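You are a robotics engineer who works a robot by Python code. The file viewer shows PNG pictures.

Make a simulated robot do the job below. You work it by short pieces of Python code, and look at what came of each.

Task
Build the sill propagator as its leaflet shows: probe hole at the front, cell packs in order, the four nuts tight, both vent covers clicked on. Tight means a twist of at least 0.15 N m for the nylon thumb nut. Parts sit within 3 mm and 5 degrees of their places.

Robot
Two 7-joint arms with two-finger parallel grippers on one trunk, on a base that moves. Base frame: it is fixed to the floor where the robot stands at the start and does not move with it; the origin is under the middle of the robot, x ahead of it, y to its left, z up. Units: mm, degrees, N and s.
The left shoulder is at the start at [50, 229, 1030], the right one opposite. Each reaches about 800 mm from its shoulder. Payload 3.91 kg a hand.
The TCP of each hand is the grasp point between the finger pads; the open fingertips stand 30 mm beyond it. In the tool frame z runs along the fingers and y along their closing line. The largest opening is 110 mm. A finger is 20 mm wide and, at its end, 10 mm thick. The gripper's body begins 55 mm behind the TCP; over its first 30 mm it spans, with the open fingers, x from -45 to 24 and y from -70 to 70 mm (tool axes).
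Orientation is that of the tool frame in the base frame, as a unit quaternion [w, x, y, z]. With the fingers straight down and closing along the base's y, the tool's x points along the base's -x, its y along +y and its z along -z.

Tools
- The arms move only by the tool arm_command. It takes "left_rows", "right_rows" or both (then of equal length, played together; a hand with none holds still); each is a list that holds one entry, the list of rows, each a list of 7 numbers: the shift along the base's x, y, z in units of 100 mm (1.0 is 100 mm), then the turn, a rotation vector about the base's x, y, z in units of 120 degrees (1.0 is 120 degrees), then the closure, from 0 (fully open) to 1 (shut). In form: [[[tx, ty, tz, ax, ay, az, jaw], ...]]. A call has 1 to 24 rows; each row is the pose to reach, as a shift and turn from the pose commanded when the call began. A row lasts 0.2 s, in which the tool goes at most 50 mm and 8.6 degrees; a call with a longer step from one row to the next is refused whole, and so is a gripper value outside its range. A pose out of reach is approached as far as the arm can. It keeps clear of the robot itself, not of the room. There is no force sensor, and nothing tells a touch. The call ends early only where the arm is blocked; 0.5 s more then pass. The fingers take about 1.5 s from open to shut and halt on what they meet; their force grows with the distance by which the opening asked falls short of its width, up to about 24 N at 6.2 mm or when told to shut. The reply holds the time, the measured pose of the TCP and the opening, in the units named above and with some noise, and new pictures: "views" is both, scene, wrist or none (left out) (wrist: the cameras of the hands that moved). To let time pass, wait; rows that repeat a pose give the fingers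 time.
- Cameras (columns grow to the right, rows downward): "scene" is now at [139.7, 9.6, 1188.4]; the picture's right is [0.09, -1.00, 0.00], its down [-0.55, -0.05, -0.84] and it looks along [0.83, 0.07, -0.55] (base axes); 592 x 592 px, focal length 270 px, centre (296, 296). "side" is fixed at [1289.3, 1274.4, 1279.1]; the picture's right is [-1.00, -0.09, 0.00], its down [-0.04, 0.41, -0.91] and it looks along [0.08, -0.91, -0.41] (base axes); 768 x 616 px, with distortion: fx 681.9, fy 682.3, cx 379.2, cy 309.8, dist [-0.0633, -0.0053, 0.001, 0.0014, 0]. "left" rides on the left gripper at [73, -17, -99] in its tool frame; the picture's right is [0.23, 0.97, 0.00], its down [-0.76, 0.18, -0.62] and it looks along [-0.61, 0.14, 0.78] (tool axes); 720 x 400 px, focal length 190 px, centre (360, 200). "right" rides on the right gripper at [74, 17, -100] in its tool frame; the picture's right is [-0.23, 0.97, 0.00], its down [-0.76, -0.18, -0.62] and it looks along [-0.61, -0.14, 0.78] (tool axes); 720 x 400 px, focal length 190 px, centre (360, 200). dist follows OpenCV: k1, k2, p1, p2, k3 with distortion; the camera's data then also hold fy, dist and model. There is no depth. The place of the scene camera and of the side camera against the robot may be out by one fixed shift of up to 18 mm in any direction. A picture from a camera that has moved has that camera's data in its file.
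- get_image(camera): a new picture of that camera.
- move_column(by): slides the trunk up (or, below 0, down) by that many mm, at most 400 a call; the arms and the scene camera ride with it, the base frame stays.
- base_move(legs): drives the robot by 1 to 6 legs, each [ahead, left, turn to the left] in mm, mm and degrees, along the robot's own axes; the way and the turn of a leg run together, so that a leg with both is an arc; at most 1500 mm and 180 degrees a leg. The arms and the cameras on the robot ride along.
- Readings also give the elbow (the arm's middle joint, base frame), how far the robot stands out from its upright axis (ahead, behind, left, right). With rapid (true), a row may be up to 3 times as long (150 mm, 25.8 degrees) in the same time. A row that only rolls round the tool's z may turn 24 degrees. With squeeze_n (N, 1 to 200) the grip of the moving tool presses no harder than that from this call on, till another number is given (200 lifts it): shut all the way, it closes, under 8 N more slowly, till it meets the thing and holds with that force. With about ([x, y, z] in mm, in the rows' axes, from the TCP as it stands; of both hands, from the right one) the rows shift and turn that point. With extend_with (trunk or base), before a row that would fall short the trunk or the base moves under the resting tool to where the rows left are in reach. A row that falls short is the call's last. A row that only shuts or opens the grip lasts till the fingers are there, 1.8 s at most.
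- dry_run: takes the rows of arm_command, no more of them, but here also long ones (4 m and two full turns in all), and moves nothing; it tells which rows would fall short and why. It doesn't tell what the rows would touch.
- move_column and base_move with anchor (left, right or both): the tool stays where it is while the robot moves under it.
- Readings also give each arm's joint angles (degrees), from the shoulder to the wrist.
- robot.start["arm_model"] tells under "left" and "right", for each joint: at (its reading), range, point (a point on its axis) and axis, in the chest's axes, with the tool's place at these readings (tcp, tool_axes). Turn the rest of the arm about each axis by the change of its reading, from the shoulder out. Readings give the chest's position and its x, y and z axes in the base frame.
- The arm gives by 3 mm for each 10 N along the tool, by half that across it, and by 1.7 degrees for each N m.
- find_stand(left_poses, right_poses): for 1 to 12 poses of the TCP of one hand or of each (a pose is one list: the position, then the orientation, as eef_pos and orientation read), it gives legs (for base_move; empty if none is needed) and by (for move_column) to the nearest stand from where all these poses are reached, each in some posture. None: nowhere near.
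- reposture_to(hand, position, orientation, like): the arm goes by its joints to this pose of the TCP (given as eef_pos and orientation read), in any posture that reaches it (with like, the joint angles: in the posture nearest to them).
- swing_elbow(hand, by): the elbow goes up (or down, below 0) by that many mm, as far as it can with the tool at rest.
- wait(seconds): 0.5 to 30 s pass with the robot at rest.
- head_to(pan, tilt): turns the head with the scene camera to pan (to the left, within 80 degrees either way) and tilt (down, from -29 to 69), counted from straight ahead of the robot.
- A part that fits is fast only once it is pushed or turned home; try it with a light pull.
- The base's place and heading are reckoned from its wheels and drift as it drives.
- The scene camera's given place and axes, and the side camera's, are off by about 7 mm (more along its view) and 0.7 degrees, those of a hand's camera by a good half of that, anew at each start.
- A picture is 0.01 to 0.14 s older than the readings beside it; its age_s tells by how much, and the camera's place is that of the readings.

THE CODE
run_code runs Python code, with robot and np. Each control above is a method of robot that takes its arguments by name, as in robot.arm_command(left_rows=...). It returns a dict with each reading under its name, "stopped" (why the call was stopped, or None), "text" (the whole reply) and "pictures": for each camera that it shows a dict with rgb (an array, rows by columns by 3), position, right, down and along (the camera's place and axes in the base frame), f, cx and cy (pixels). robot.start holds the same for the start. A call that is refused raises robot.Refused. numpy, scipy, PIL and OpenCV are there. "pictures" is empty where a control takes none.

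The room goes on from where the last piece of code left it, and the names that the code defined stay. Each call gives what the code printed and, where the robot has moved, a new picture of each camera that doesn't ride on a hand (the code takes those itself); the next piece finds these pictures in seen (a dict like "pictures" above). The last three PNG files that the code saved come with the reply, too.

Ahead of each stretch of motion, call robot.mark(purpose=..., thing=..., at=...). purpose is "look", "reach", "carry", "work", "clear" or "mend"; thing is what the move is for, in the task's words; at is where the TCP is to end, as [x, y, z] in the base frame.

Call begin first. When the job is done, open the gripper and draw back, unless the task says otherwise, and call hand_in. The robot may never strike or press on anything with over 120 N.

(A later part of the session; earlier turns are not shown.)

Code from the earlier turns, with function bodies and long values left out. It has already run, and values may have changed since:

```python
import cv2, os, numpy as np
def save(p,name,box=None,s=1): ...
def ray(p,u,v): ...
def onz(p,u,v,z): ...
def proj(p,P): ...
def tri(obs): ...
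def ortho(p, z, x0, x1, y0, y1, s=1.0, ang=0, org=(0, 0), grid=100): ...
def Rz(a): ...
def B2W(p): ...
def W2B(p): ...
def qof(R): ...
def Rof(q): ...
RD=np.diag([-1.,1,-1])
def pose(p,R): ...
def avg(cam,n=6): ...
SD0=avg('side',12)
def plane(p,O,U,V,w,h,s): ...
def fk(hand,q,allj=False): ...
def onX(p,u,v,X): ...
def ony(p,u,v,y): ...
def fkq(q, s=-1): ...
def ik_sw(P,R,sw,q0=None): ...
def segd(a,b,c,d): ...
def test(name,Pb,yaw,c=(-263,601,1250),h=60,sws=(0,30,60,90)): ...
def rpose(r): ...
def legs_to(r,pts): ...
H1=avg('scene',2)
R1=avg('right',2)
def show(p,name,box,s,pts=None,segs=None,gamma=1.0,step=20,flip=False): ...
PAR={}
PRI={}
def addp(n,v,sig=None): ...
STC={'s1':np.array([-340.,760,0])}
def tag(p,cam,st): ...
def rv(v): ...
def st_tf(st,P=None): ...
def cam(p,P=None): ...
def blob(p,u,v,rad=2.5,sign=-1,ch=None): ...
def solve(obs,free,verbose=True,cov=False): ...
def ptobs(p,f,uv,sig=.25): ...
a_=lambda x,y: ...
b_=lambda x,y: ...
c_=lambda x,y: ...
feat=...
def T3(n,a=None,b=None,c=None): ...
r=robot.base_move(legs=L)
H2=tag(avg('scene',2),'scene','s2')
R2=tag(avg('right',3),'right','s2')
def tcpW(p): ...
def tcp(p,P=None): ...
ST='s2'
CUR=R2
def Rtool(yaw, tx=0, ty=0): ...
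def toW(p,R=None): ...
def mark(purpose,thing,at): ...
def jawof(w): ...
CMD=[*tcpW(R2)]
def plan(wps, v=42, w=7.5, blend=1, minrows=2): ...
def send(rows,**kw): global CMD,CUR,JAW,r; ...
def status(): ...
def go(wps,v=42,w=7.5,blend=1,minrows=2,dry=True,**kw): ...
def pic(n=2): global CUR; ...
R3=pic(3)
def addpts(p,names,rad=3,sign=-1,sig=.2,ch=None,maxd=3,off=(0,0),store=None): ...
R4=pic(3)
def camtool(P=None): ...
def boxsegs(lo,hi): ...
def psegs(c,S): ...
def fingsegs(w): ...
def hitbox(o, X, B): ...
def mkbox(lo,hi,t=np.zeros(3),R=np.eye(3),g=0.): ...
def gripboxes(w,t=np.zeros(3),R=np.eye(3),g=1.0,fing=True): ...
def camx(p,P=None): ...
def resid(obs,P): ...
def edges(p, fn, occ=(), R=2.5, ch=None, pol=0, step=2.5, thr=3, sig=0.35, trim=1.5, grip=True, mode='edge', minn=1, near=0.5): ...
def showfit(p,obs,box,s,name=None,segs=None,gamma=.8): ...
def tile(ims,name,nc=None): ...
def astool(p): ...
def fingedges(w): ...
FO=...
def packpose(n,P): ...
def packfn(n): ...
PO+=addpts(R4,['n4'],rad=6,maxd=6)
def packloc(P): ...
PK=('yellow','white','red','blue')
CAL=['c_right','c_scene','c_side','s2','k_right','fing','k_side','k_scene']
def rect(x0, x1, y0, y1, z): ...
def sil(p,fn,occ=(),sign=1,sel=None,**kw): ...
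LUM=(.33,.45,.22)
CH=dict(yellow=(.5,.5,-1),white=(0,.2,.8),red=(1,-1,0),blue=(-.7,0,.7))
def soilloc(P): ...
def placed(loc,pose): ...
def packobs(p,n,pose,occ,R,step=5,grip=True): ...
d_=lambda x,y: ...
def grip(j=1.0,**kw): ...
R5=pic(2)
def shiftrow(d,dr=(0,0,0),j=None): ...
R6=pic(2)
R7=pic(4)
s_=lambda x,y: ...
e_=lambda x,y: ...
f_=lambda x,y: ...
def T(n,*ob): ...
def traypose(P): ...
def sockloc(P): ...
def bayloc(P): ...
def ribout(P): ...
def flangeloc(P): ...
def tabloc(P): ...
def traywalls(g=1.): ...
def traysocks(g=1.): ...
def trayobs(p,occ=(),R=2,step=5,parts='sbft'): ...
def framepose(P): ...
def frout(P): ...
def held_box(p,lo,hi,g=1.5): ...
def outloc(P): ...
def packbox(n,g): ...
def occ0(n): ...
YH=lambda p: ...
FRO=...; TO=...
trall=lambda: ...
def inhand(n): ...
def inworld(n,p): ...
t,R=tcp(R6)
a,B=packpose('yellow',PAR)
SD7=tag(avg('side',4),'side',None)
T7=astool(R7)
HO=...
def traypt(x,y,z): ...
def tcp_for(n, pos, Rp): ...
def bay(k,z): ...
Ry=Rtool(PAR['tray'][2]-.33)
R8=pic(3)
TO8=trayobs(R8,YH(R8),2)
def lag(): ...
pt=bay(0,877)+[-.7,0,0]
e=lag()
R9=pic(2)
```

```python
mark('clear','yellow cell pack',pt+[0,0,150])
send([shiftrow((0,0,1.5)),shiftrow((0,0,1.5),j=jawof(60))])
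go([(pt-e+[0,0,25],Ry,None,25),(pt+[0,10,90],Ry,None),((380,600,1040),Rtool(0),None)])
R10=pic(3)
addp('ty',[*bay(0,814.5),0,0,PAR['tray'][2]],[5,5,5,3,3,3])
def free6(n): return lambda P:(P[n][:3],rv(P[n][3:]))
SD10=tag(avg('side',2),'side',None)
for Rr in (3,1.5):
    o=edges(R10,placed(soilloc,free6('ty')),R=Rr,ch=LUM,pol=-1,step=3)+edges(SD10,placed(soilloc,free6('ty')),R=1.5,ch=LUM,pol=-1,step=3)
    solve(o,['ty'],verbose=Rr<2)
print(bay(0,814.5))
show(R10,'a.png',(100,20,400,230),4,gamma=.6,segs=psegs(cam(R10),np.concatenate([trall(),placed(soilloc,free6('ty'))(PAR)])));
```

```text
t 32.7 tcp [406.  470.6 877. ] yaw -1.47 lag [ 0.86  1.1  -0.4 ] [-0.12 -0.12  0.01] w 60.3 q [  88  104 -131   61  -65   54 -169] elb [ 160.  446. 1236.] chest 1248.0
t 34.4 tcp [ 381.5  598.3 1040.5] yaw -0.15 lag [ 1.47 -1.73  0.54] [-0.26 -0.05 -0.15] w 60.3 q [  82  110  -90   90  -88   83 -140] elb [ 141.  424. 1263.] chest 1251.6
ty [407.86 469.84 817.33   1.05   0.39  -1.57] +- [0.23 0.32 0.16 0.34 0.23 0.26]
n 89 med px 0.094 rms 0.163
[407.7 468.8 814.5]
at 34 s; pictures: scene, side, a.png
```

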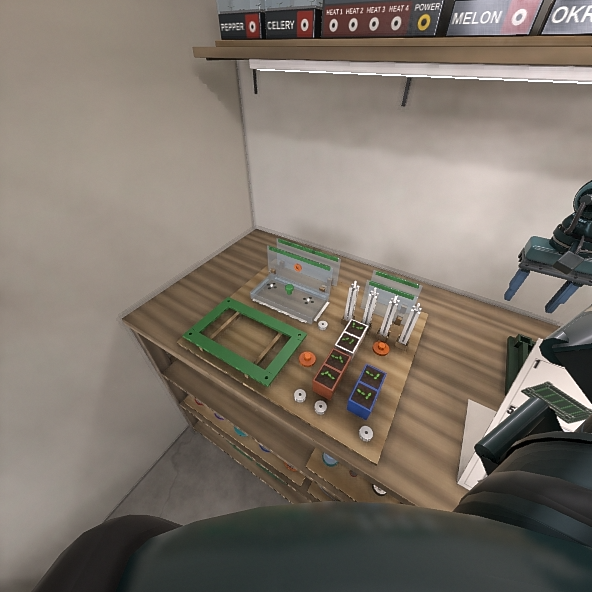

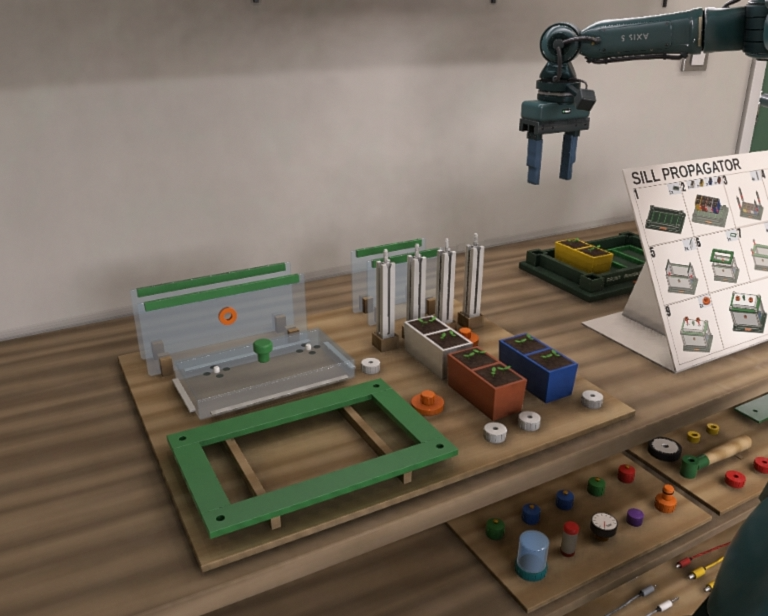

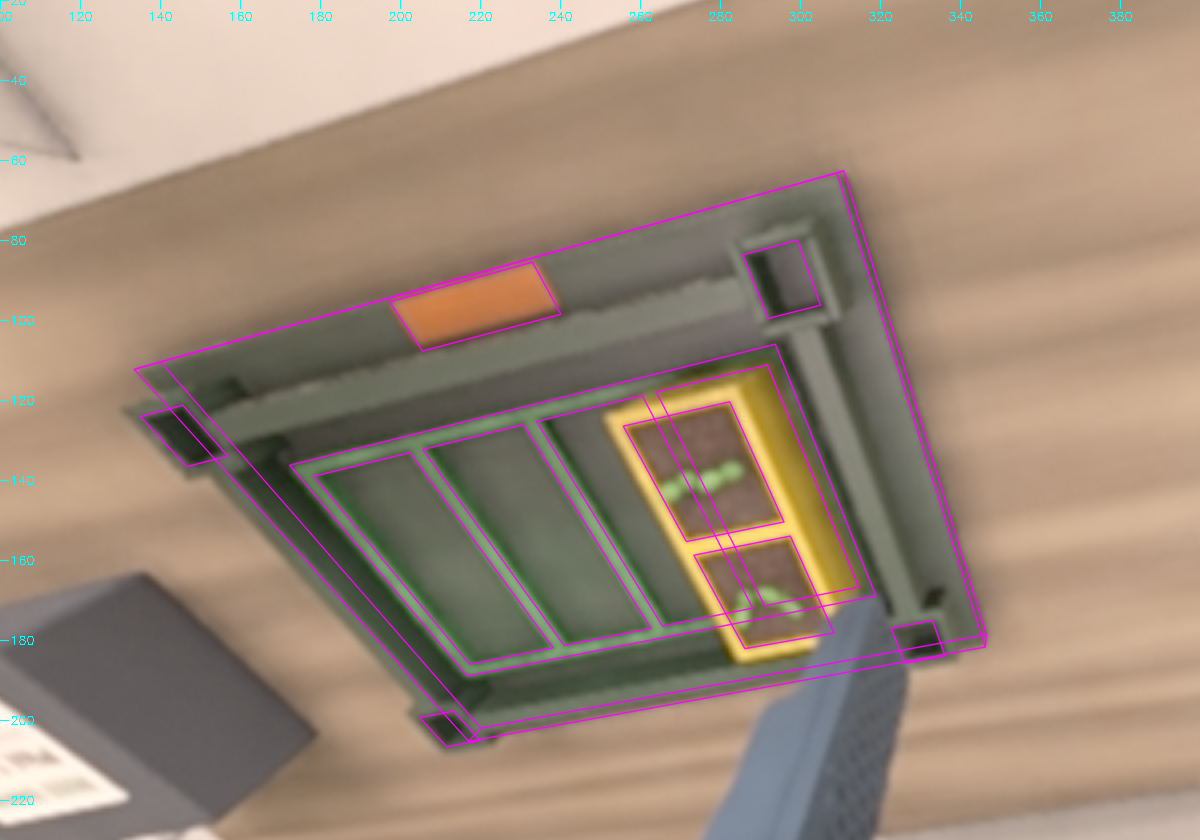

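```python
NS=[2]
def here():
    A,b=st_tf(ST); c=A@np.array(r['chest position'])+b; x=A@np.array(r['chest axes'][0]); return c[0],c[1],float(np.degrees(np.arctan2(x[1],x[0])))
def drive(pts,**kw):
    global r,ST,CMD,CUR
    x,y,h=here(); L=[]
    for X,Y,H in pts:
        H=h if H is None else H; dh=H-h; v=Rz(h+dh/2).T@np.array([X-x,Y-y,0]); L.append([float(v[0]),float(v[1]),float(dh)]); x,y,h=X,Y,H
    t0,R0=tcpW(CUR); dl=R0.T@(CMD[0]-t0); dR=R0.T@CMD[1]; A0,b0=st_tf(ST); old=ST
    r=robot.base_move(legs=L,**kw)
    if r['stopped']: print('STOPPED',r['stopped'])
    NS[0]+=1; ST='s%d'%NS[0]; c=W2B(r['chest position']); c[2]=0; STC[ST]=c
    d=A0@B2W(c)+b0-c; addp(ST,[d[0],d[1],PAR[old][2]],[8,8,1])
    p=pic(3); t1,R1_=tcpW(p); CMD=[t1,R1_] if r['stopped'] else [t1+R1_@dl,R1_@dR]
    print('legs',np.round(L,1).tolist(),'here',np.round(here(),1)); status(); return p
def trayreg(p,occ=(),parts='sbft',Rs=(5,3,1.5),free=None):
    for Rr in Rs:
        o=trayobs(p,occ,Rr,parts=parts); solve(o,free or [ST],verbose=Rr==Rs[-1])
    print('here',np.round(here(),1)); return o
def traypack(k,g=2): return mkbox((-52,(1.5-k)*53-24.5,814),(52,(1.5-k)*53+24.5,866),*traypose(PAR),g)
print(here())
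mark('reach','white cell pack',(250,903,871))
R11=drive([(-301,530,None)])
TO11=trayreg(R11,[traypack(0)])
showfit(R11,TO11,(200,20,600,230),3,'a.png',segs=trall(),gamma=.6);
```

```text
(np.float64(-299.69064623596466), np.float64(718.6160483009648), 60.367222143362056)
legs [[-164.6, -92.1, 0.0]] here [-304.5  529.8   60.1]
t 36.3 tcp [ 376.6  406.7 1039.4] yaw -0.32 lag [ 1.46 -1.74  0.53] [-0.26 -0.05 -0.15] w 60.3 q [  82  110  -90   90  -87   83 -141] elb [ 132.  233. 1264.] chest 1252.6
s3 [-0.03  3.64 -0.19] +- [0.1  0.41 0.03]
n 262 med px 0.253 rms 0.515
here [-303.4  531.9   60.1]
at 36 s; pictures: scene, side, a.png
```

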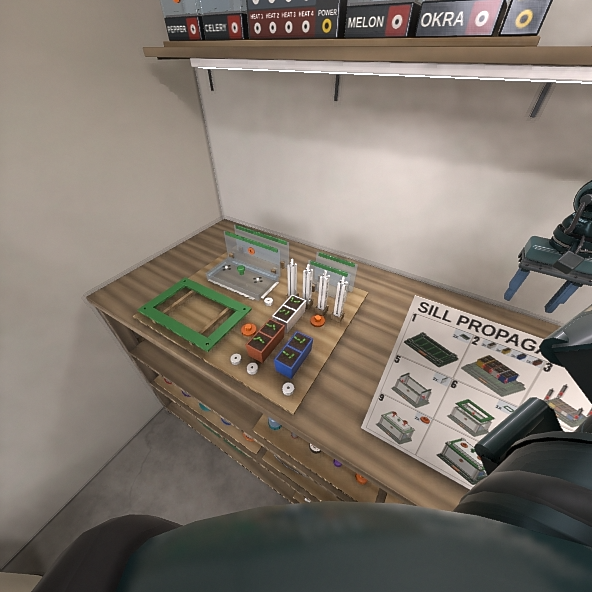

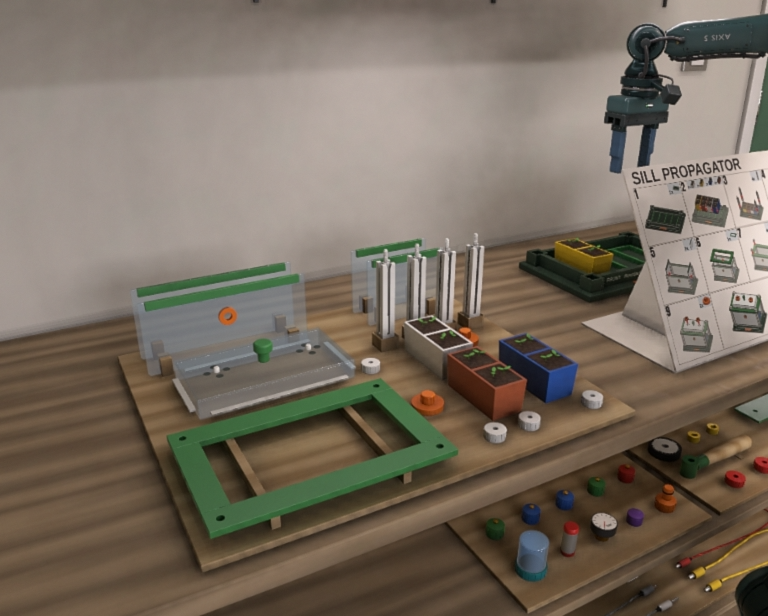

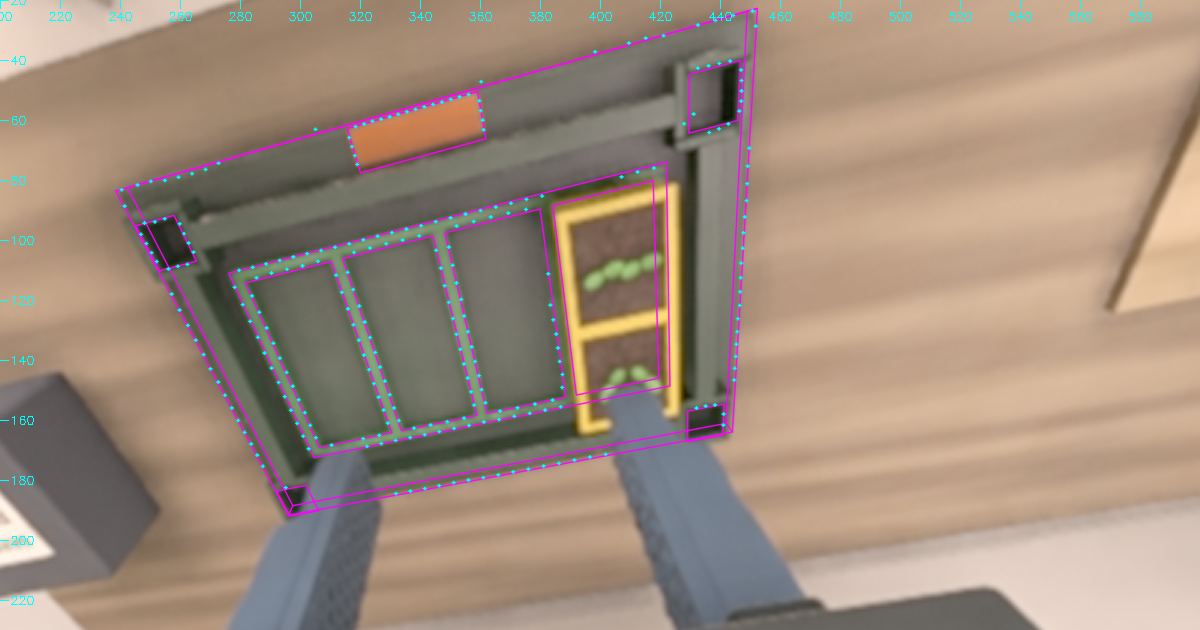

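```python
Rw=Rtool(PAR['white'][2]); pw=np.array([*PAR['white'][:2],868.])
go([((360,680,1035),Rtool(0),None),((255,860,1015),Rw,None),(pw+[0,0,100],Rw,None),(pw+[0,0,35],Rw,None,30)],v=46)
R12=pic(3)
o=packobs(R12,'white',lambda P:packpose('white',P),[],3)+packobs(R12,'red',lambda P:packpose('red',P),[],3)
solve(o+TO11,[ST]); print(tcp(R12)[0],pw)
showfit(R12,o,(120,0,560,260),3,'a.png',segs=np.concatenate([packfn(n)(PAR) for n in ('white',)]));
```

```text
t 39.8 tcp [252.  903.  903.2] yaw -0.94 lag [ 1.64 -0.4   0.22] [-0.41  0.09 -0.12] w 60.3 q [  72   30  -87   47  -97   76 -101] elb [ 175.  624. 1170.] chest 1255.1
s3 [-0.62  1.21  0.01] +- [0.04 0.07 0.01]
n 442 med px 0.221 rms 0.518
[250.1 902.5 903.2] [250.4 903.4 868. ]
at 40 s; pictures: scene, side, a.png
```

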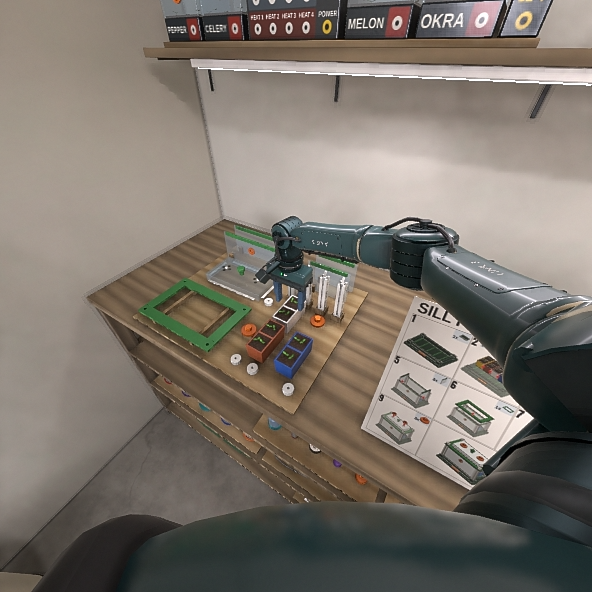

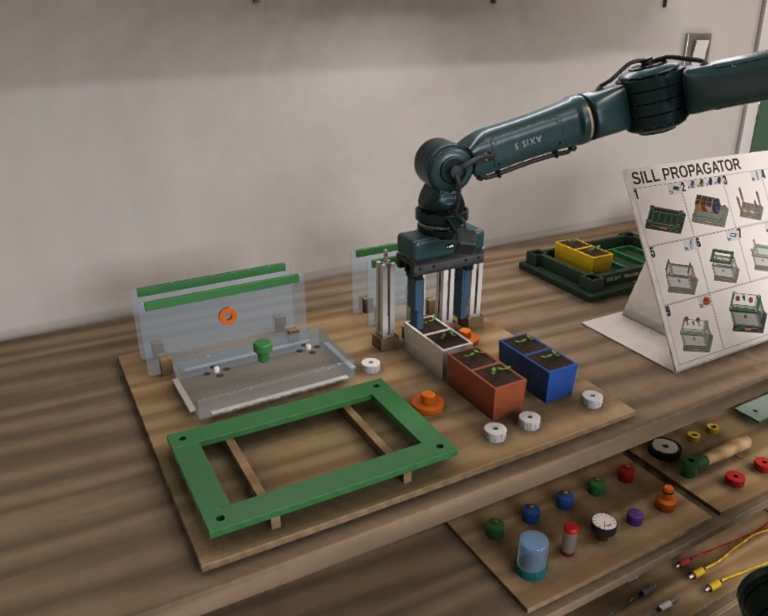

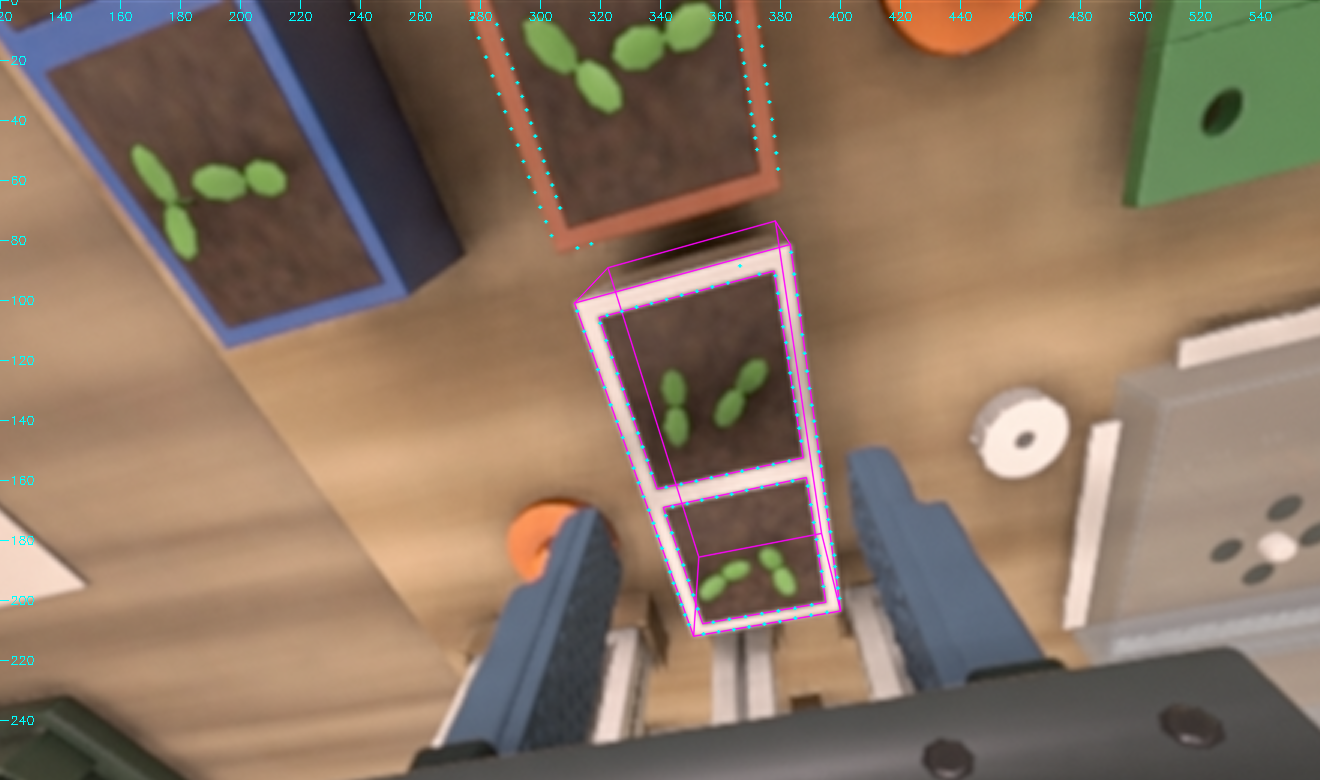

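```python
pw=np.array([*PAR['white'][:2],870.]); e=lag()
go([(pw-e+[0,0,10],Rw,None,25),(pw-e,Rw,None,12)])
grip(); G=pic(1); tg,Rg=tcp(G)
a,B=packpose('white',PAR); addp('hw',[*(Rg.T@(a-tg)),0,0,0],[3,3,3,2,2,2]); print(PAR['hw'],tg[2])
mark('carry','white cell pack',bay(2,877))
go([(pw-e+[0,0,25],Rw,None,25),(pw+[-8,0,130],Rw,None),(pw+[0,-60,178],Rw,None),((370,660,1045),Rtool(-1),None),(bay(2,1010)+[0,60,0],Rtool(-1.3),None),(bay(2,950),Rtool(-1.3),None),(bay(2,900),Rtool(-1.3),None,25)],v=48)
R13=pic(3); T13=astool(R13)
for Rr in (3,1.5):
    HO=packobs(T13,'white',inhand('hw'),[],Rr,step=4,grip='all'); solve(HO,['hw'],verbose=Rr<2)
YH=lambda p:[held_box(p,(-55,-26,12),(55,26,64))]
TO13=trayobs(R13,YH(R13)+[traypack(0)],2); solve(TO13+TO11+o,[ST])
showfit(R13,TO13,(140,0,560,260),3,'a.png',segs=trall(),gamma=.6);
```

```text
t 40.8 tcp [250.3 902.  872.6] yaw -0.69 lag [ 1.52 -1.85  2.83] [-0.33  0.15  0.13] w 60.3 q [  70   26  -87   41  -97   72 -104] elb [ 158.  635. 1158.] chest 1255.1
t 41.8 tcp [251.2 903.1 871.5] yaw -1.16 lag [ 2.5  -0.73  1.68] [-0.38  0.12 -0.34] w 48.2 q [  70   26  -87   41  -97   72 -104] elb [ 158.  635. 1158.] chest 1255.1
[ 0.7  0.7 61.4  0.   0.   0. ] 871.4653485890265
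t 46.4 tcp [407.5 362.1 900.2] yaw -1.62 lag [ 2.2  -0.85  0.25] [-0.72 -0.16 -0.32] w 48.2 q [  70  100 -109   71  -72   56 -153] elb [ 168.  277. 1254.] chest 1250.2
hw [ 1.49  0.45 60.7   0.32  0.17  0.48] +- [0.08 0.23 0.1  0.29 0.09 0.05]
n 162 med px 0.102 rms 0.183
s3 [-0.43  0.88  0.04] +- [0.03 0.06 0.01]
n 572 med px 0.28 rms 0.587
at 46 s; pictures: scene, side, a.png
```

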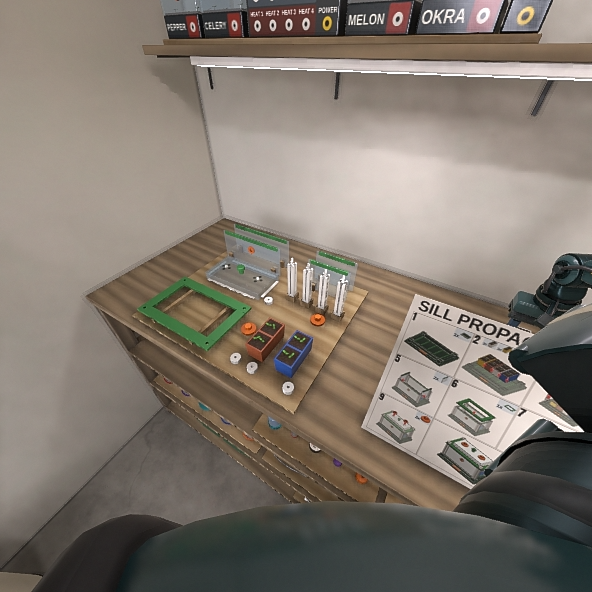

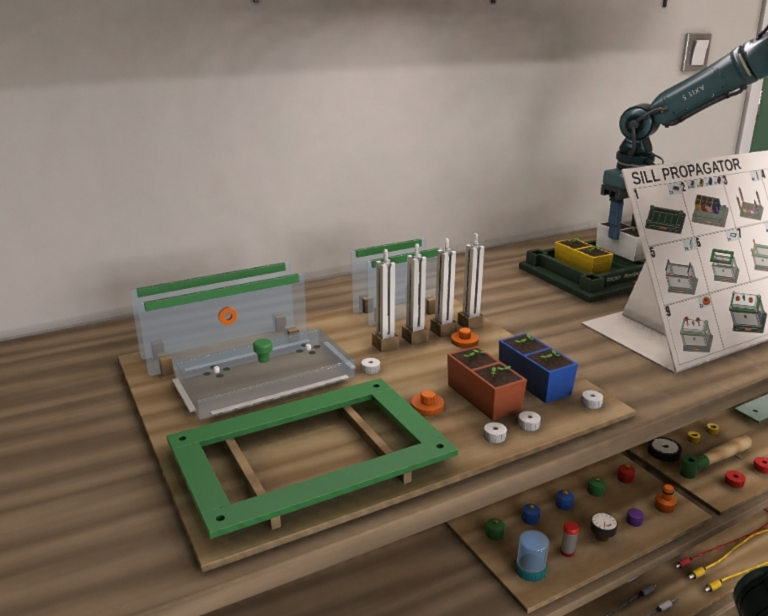

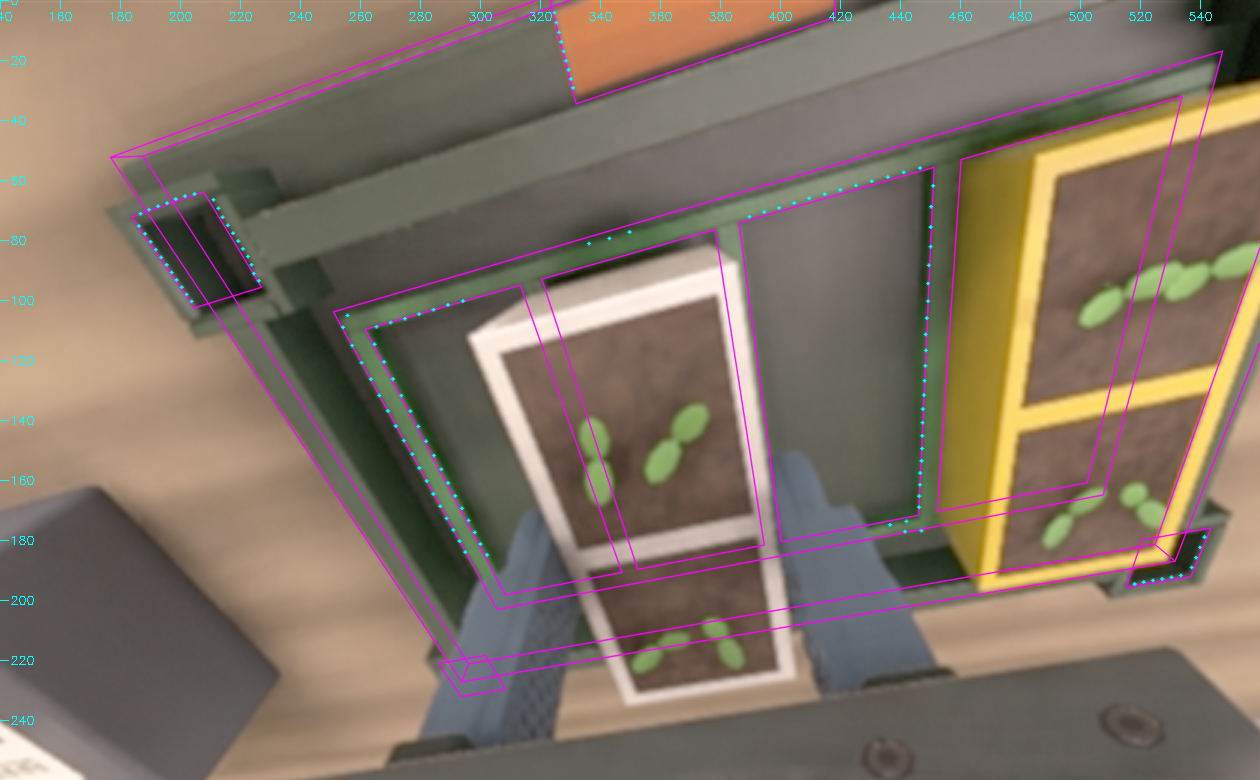

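```python
def lagR():
    A,b=st_tf(ST); return A@tcpW(CUR)[1]@CMD[1].T@A.T
def comp(p,R): return np.array(p)-lag(),lagR().T@R
TO13=trayobs(R13,YH(R13)+[traypack(0)],3); TO9=trayobs(R9,YH(R9),3); TO8=trayobs(R8,YH(R8),3)
solve(TO8+TO9+TO13,['td','tz','tab','tray',ST],verbose=['td','tz','tray',ST])
pt,Rt=tcp_for('hw',bay(2,816),traypose(PAR)[1]); Rt=Rtool(PAR['tray'][2]-.48); print(pt,tcp(R13)[0])
pt[2]=876
pc,Rc=comp(pt,Rt)
go([(pc+[0,0,12],Rc,None,15),(pc,Rc,None,8)])
R14=pic(2); show(R14,'a.png',(240,40,480,260),4,gamma=.6,segs=psegs(cam(R14),trall()));
```

```text
td [ 99.04 148.61  75.22 124.44  10.12  16.5   51.72  52.96   3.09] +- [0.19 0.34 0.1  0.15 0.03 1.   0.08 0.07 0.03]
tz [815.92 824.73 839.08 802.  ] +- [0.92 0.2  0.18 5.  ]
tray [405.81 389.67  -1.22] +- [0.09 0.12 0.01]
s3 [-2.21 -0.14  0.13] +- [0.11 0.43 0.03]
n 881 med px 0.248 rms 1.017
[406.6 363.1 876.7] [406.3 362.2 900.2]
t 47.4 tcp [407.1 363.6 879.4] yaw -1.53 lag [ 2.79 -0.26  3.69] [-0.69 -0.13 -0.14] w 48.2 q [  69   97 -113   67  -67   52 -156] elb [ 180.  289. 1249.] chest 1248.8
at 47 s; pictures: scene, side, a.png
```

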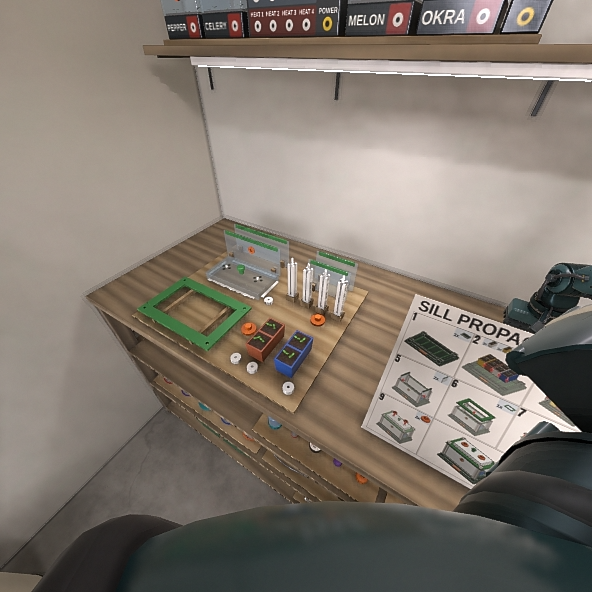

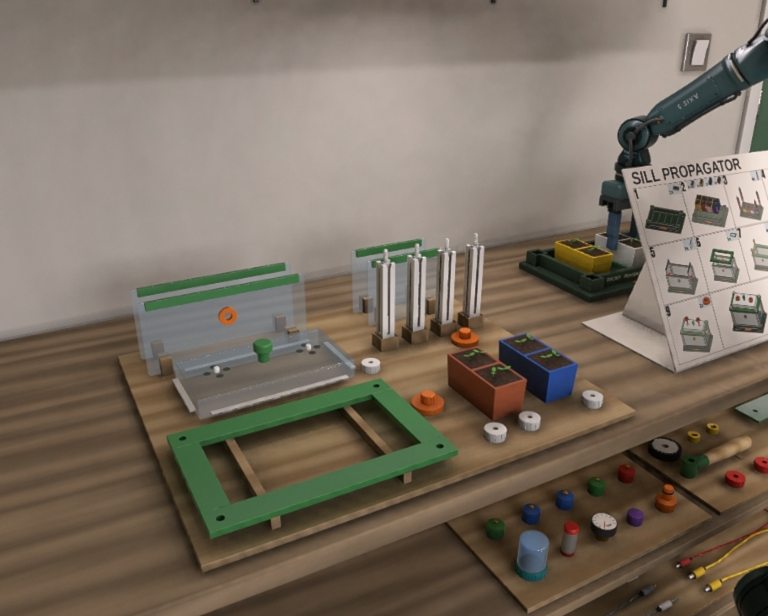

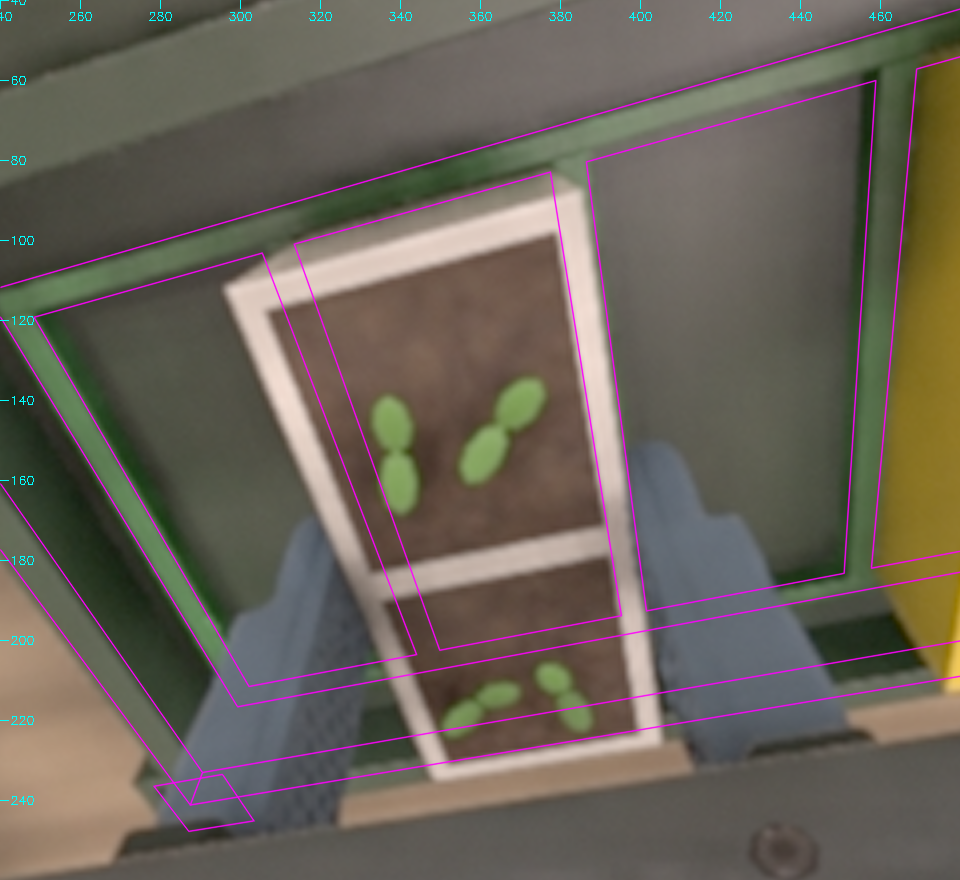

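```python
mark('clear','white cell pack',pt+[0,0,150])
grip(jawof(60))
go([(pc+[0,0,25],Rc,None,25),(pc+[0,10,100],Rc,None),((385,520,1035),Rtool(-15),jawof(75))])
R15=pic(3)
addp('tw',[*bay(2,816),0,0,PAR['tray'][2]],[5,5,5,3,3,3])
for Rr in (3,1.5):
    o=edges(R15,placed(soilloc,free6('tw')),R=Rr,ch=LUM,pol=-1,step=3); o2=edges(R15,placed(soilloc,free6('ty')),R=Rr,ch=LUM,pol=-1,step=3)
    for n in ('ty','tw'): PRI[n][1][3:5]=.5; PRI[n][0][3:5]=0
    solve(o+o2,['tw','ty'],verbose=Rr<2)
print(bay(2,816),bay(0,816))
mark('reach','red cell pack',(136,905,870))
Rr_=Rtool(-90.8); pr=np.array([*PAR['red'][:2],869.])
go([((330,700,1030),Rtool(-45),jawof(100)),((150,870,1000),Rtool(-85),0),(pr+[0,0,90],Rr_,0),(pr+[0,0,35],Rr_,0,25)],v=46)
R16=pic(3)
showfit(R16,[],(120,0,600,260),2.8,'a.png',segs=np.concatenate([packfn(n)(PAR) for n in ('red','blue')]));
show(R15,'b.png',(180,20,420,230),3,gamma=.6,segs=psegs(cam(R15),trall()));
```

```text
t 48.1 tcp [407.3 362.9 876.7] yaw -1.46 lag [ 2.96 -1.04  0.96] [-0.25  0.26 -0.07] w 60.1 q [  69   97 -114   67  -66   51 -157] elb [ 177.  288. 1249.] chest 1248.6
t 50.2 tcp [ 386.7  518.3 1037.3] yaw -15.21 lag [ 1.68 -1.68  2.26] [-0.25 -0.09 -0.21] w 75.2 q [  77   96  -82   87  -89   85 -113] elb [ 181.  297. 1257.] chest 1249.3
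tw [406.09 362.47 813.82   0.57  -0.12  -0.64] +- [0.54 1.1  1.3  0.41 0.46 0.48]
ty [407.36 468.64 814.25   0.19  -0.01  -1.  ] +- [0.48 0.49 0.79 0.44 0.41 0.21]
n 102 med px 0.093 rms 0.128
[405.2 363.2 816. ] [407.5 469.1 816. ]
t 53.5 tcp [139.7 903.4 905.6] yaw -90.82 lag [ 3.43 -1.52  1.57] [-0.08  0.24 -0.02] w 110.2 q [  72   32  -90   71 -101   77   12] elb [ 177.  613. 1170.] chest 1253.5
at 54 s; pictures: scene, side, a.png, b.png
```

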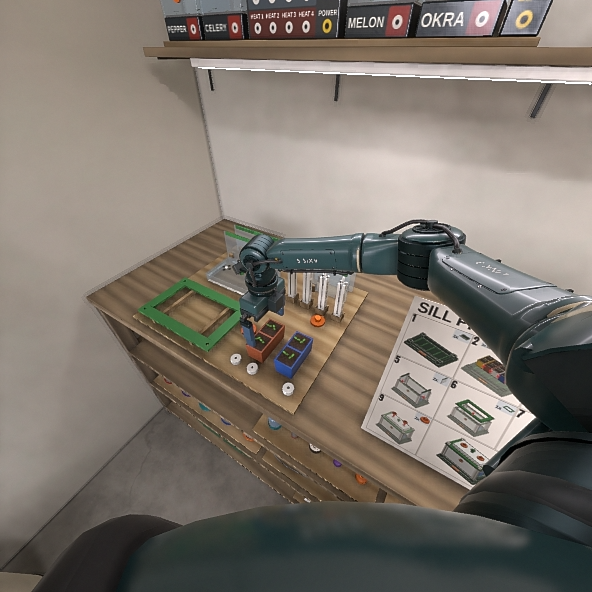

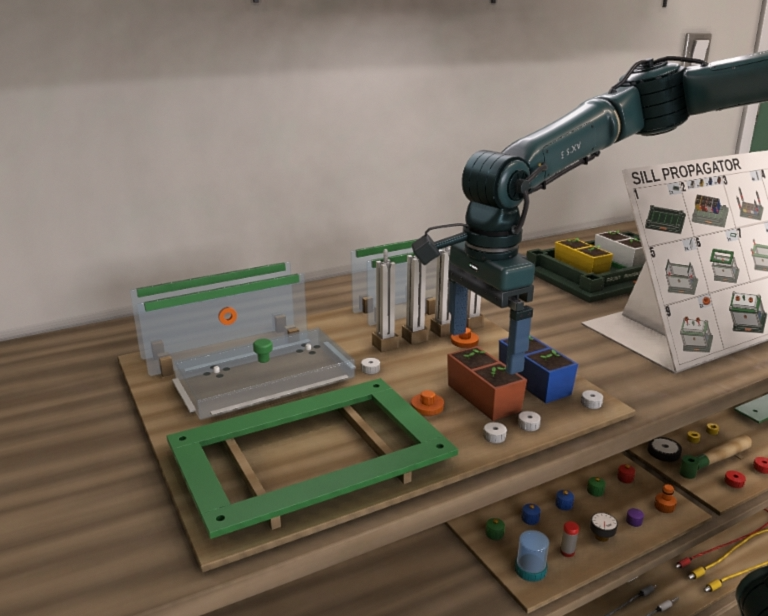

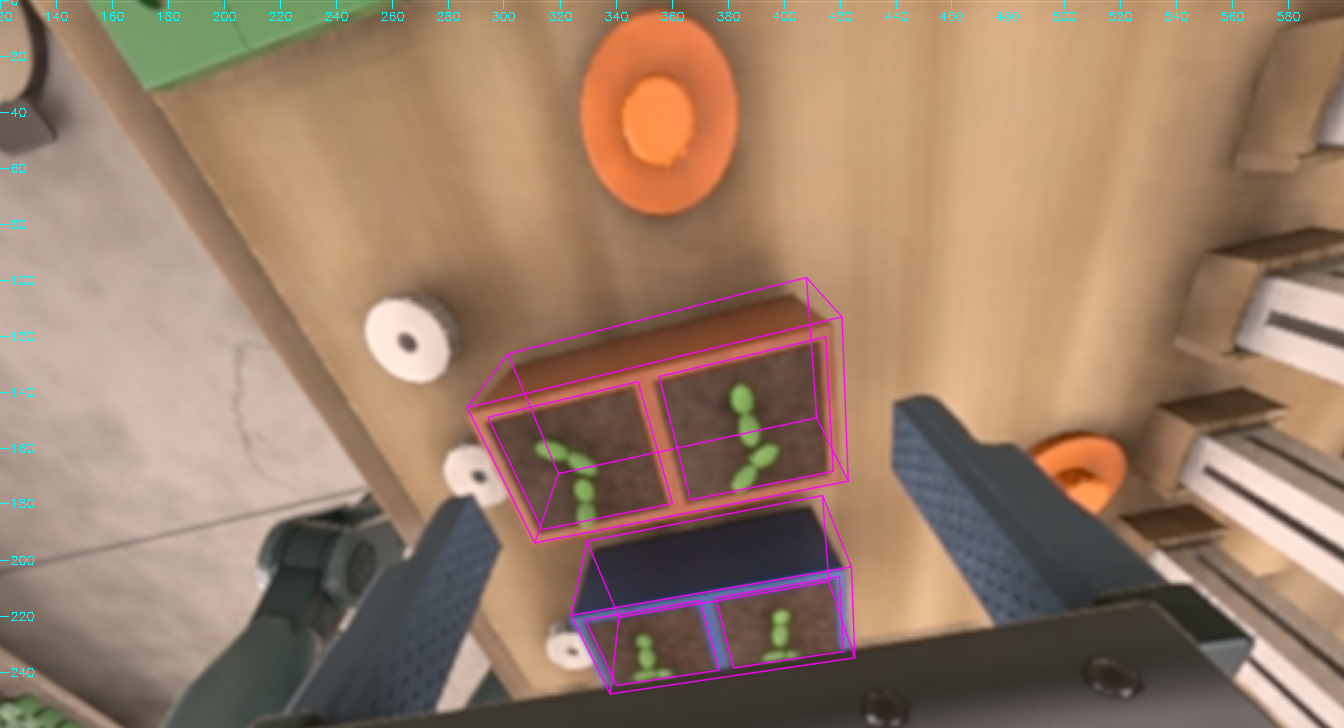

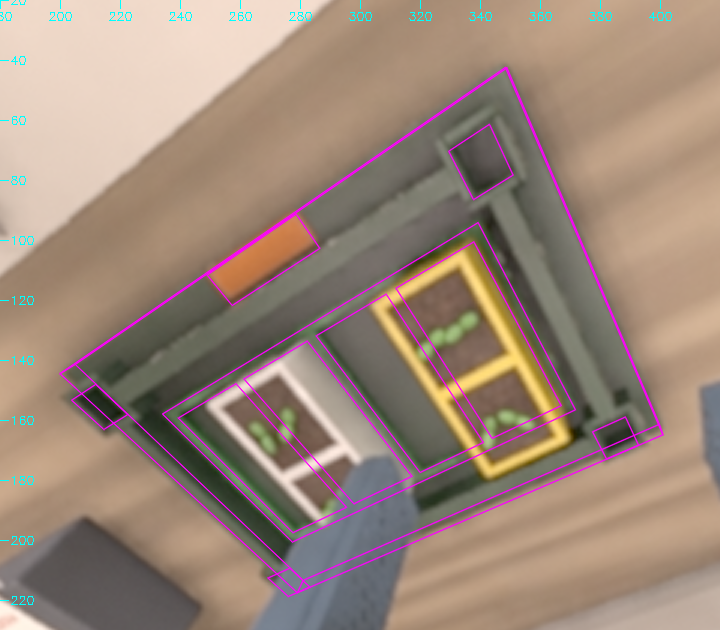

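```python
def circ(c,rad,n=24):
    a=np.linspace(0,2*np.pi,n+1); k=1/np.cos(np.pi/n); C=np.c_[c[0]+k*rad*np.cos(a),c[1]+k*rad*np.sin(a),np.full(n+1,c[2])]
    return np.stack([C[:-1],C[1:]],1)
addp('sn',[47.5,2.5,20.5],2); addp('sf',[47.5,2.5,20.5],2); addp('zs',[856.5],5)
def soil2(n,dim):
    def fn(P):
        a,b,c=P[dim]; S=np.concatenate([rect(b,a,-c,c,0),rect(-a,-b,-c,c,0)])
        return S@Rz(P[n][2]).T+[P[n][0],P[n][1],P['zs'][0]]
    return fn
SCH=dict(yellow=LUM,white=LUM,red=(1,0,0),blue=(0,0,1))
def soilobs(p,names,dim,R):
    return sum([edges(p,soil2(n,dim),occ0(n),R=R,ch=SCH[n],pol=-1,step=5,sig=.3,thr=5,near=.2) for n in names],[])
PO2=addpts(R16,['n2','n3'],rad=6,maxd=6)+addpts(R12,['n4'],rad=6,maxd=6)+addpts(R12,['hBR'],rad=11,maxd=6)
JIT=[p['jit'] for p in (R3,R4,R5,R7,R8,R10,R11,R12,R13,R15,R16)]
for it,Rr in enumerate((5,2.5,1.5)):
    EO=[]
    for p in (R1,R2,R3,SD0,H1,H2): EO+=soilobs(p,PK,'sf',1.5)
    EO+=soilobs(R4,['yellow','white'],'sn',min(Rr,3))+soilobs(R5,['yellow'],'sn',Rr)+soilobs(R12,['white','red','blue'],'sn',Rr)+soilobs(R16,['red','blue'],'sn',Rr)
    TO=trayobs(R7,YH(R7),2,7)+trayobs(R3,(),2,7)+trayobs(SD0,(),2,parts='sf')+trayobs(R10,[traypack(0)],2,7)+trayobs(R11,[traypack(0)],2,7)+trayobs(R15,[traypack(0),traypack(2)],2,7)+trayobs(R8,YH(R8),2.5,7,parts='sft')+trayobs(R13,YH(R13)+[traypack(0)],2.5,7,parts='sft')
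    solve(PO+PO2+FO+EO+TO+FRO,list(feat)+CAL+list(PK)+['s3','sn','sf','zs','tray','tz','td','tab','frame','fd']+JIT,verbose=(it==2) or ['red'])
for nm,ob in dict(PO=PO,PO2=PO2,FO=FO,EO=EO,TO=TO,FRO=FRO).items():
    rr=np.concatenate([a*o['sig'] for a,o in zip(resid(ob,PAR),ob)]); print(nm,len(rr),np.median(abs(rr)).round(3),rr.std().round(3))
showfit(R16,EO+PO2,(240,90,460,260),4,'a.png',segs=np.concatenate([soil2(n,'sn')(PAR) for n in ('red','blue')]));
```

```text
n2 [291.8 168.7] [-0.7  1.4] ; n3 [266.2 119.8] [-0.7  2.4] ; 
n4 [461.2 149. ] [ 0.3 -2.5] ; 
hBR [526.7  42.1] [ 0.5 -5. ] ; 
red [136.15 905.02  -0.7 ] +- [0.18 0.15 0.07]
n 2664 med px 0.169 rms 0.431
red [136.25 905.22  -0.73] +- [0.17 0.15 0.07]
n 2706 med px 0.181 rms 0.395
n1 [ 57.2  790.7  821.44] +- [0.34 0.32 0.84]
n2 [ 59.11 894.1  821.28] +- [0.24 0.23 0.75]
n3 [ 59.87 945.91 821.19] +- [0.24 0.2  0.74]
n4 [276.34 996.19 820.95] +- [0.23 0.2  0.74]
hFR [  50.85 1030.89  831.23] +- [0.37 0.28 0.81]
hBR [ 200.71 1028.69  831.12] +- [0.23 0.22 0.75]
hFL [  54.32 1280.26  831.54] +- [0.37 0.35 0.77]
hBL [ 204.34 1278.12  831.46] +- [0.44 0.37 0.79]
c_right [-0.86 -0.37  3.2  -0.13 -0.24  0.27] +- [0.08 0.42 0.57 0.05 0.02 0.02]
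c_scene [-10.38  10.02  -0.29   0.25  -0.01  -0.41] +- [1.03 1.22 0.79 0.12 0.1  0.05]
c_side [-9.91  5.71 -8.88  0.01  0.39  0.26] +- [0.81 0.79 0.8  0.04 0.06 0.03]
s2 [-0.82  1.82 -0.17] +- [0.17 0.29 0.04]
k_right [-0.   -0.14 -0.18] +- [0.09 0.09 0.16]
fing [ 0.91  9.52 29.55] +- [0.09 0.1  0.65]
k_side [-0.   -0.64 -0.5 ] +- [0.1  0.39 0.4 ]
k_scene [-0.01 -0.72 -0.59] +- [0.1  0.35 0.38]
yellow [391.7  982.24  -0.57] +- [0.22 0.21 0.07]
white [249.96 903.46  -0.95] +- [0.18 0.16 0.08]
red [136.26 905.21  -0.74] +- [0.17 0.15 0.07]
blue [134.89 820.43  -0.83] +- [0.18 0.18 0.08]
s3 [-1.69  2.33 -0.1 ] +- [0.3  0.37 0.04]
sn [48.11  2.78 20.64] +- [0.04 0.03 0.02]
sf [47.67  3.07 20.29] +- [0.07 0.05 0.04]
zs [857.13] +- [0.69]
tray [405.36 389.25  -1.18] +- [0.39 0.23 0.05]
tz [813.2  824.05 838.14 802.19] +- [0.74 0.7  0.7  0.72]
td [ 99.73 150.03  75.45 125.32  10.21  16.5   52.26  53.27   3.06] +- [0.09 0.13 0.07 0.09 0.03 1.   0.06 0.05 0.04]
tab [-98.55 -81.    30.55   1.75] +- [0.08 3.   0.05 0.27]
frame [ 127.96 1154.43   -0.8   831.01] +- [0.26 0.22 0.06 0.73]
fd [ 89.3  139.24  53.   112.     9.1 ] +- [0.13 0.15 3.   3.   0.26]
j1 [ 0.39  0.15  0.23  0.01 -0.04  0.01] +- [0.11 0.11 0.11 0.01 0.02 0.02]
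j2 [ 0.02  0.08  0.29 -0.   -0.01 -0.01] +- [0.11 0.11 0.13 0.02 0.02 0.02]
j3 [-0.39 -0.06 -0.02 -0.    0.01 -0.  ] +- [0.12 0.11 0.11 0.02 0.02 0.02]
j5 [-0.08  0.24 -0.44  0.05  0.02 -0.01] +- [0.11 0.12 0.12 0.02 0.02 0.02]
j6 [ 0.04  0.18 -0.15 -0.    0.    0.02] +- [0.11 0.11 0.1  0.02 0.02 0.02]
j8 [-0.32 -0.18 -0.1  -0.    0.04 -0.02] +- [0.12 0.12 0.13 0.02 0.02 0.02]
j9 [ 0.36  0.2   0.17  0.01 -0.04  0.  ] +- [0.12 0.12 0.13 0.02 0.02 0.02]
j10 [ 0.15 -0.11 -0.49  0.03 -0.03  0.  ] +- [0.12 0.11 0.1  0.02 0.02 0.02]
j12 [-0.15 -0.24  0.41  0.   -0.01  0.  ] +- [0.11 0.12 0.11 0.02 0.02 0.02]
j14 [ 0.05 -0.24  0.09 -0.03 -0.01 -0.01] +- [0.12 0.12 0.13 0.02 0.02 0.02]
j15 [-0.41  0.4  -0.06  0.02  0.02 -0.02] +- [0.13 0.12 0.11 0.02 0.02 0.02]
n 2709 med px 0.18 rms 0.394
PO 90 0.104 0.162
PO2 8 0.069 0.079
FO 173 0.176 0.334
EO 961 0.152 0.223
TO 1190 0.234 0.513
FRO 287 0.159 0.358
at 54 s; pictures: a.png
```

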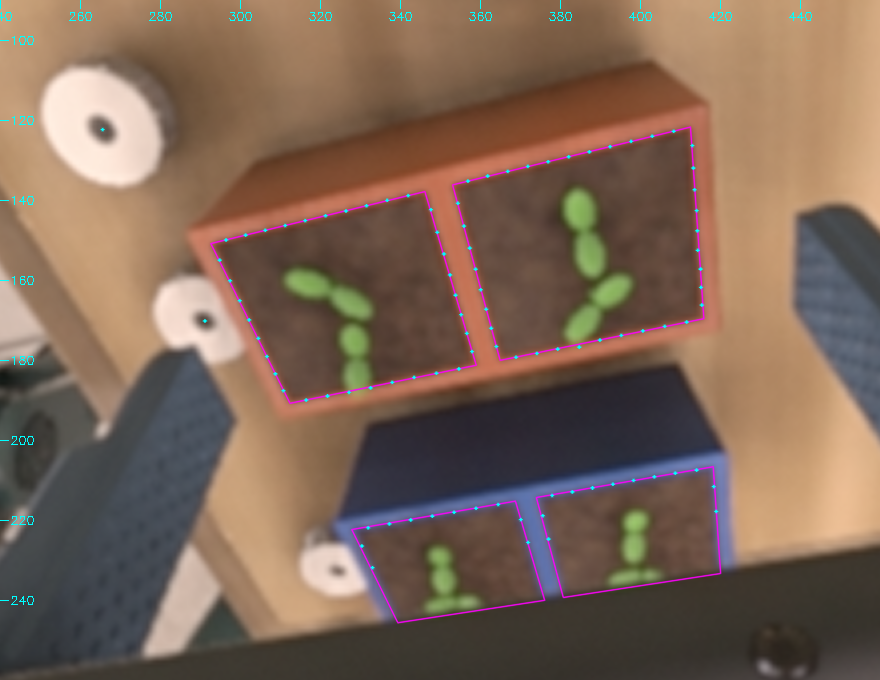

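```python
print(tcp(R16)[0])
pr=np.array([*PAR['red'][:2],870.]); Rr_=Rtool(-90+PAR['red'][2]); pc,Rc=comp(pr,Rr_)
go([(pc+[0,0,22],Rc,None,10),(pc,Rc,None,12)])
t,R=tcp(CUR); print(t-pr)
assert abs(t[0]-pr[0])<2.6 and t[2]<874.5
grip(); G=pic(1); tg,Rg=tcp(G)
a,B=packpose('red',PAR); addp('hr',[*(Rg.T@(a-tg)),0,0,90],[3,3,3,2,2,2]); print(PAR['hr'],tg[2])
show(G,'a.png',(220,60,520,260),3);
```

```text
[141.4 904.4 905.5]
t 55.1 tcp [135.6 902.5 867.6] yaw -91.08 lag [ 2.79 -4.23 -0.87] [-0.15  0.46 -0.37] w 110.2 q [  69   29  -91   67 -103   73   11] elb [ 166.  623. 1153.] chest 1253.5
[-0.6 -2.7 -2.4]
t 56.1 tcp [135.6 902.7 867.7] yaw -91.09 lag [ 2.79 -4.06 -0.69] [-0.13  0.44 -0.38] w 103.0 q [  69   29  -90   67 -103   73   11] elb [ 166.  623. 1153.] chest 1253.5
[ 2.6  0.8 57.7  0.   0.  90. ] 867.7381385064979
at 56 s; pictures: scene, side, a.png
```

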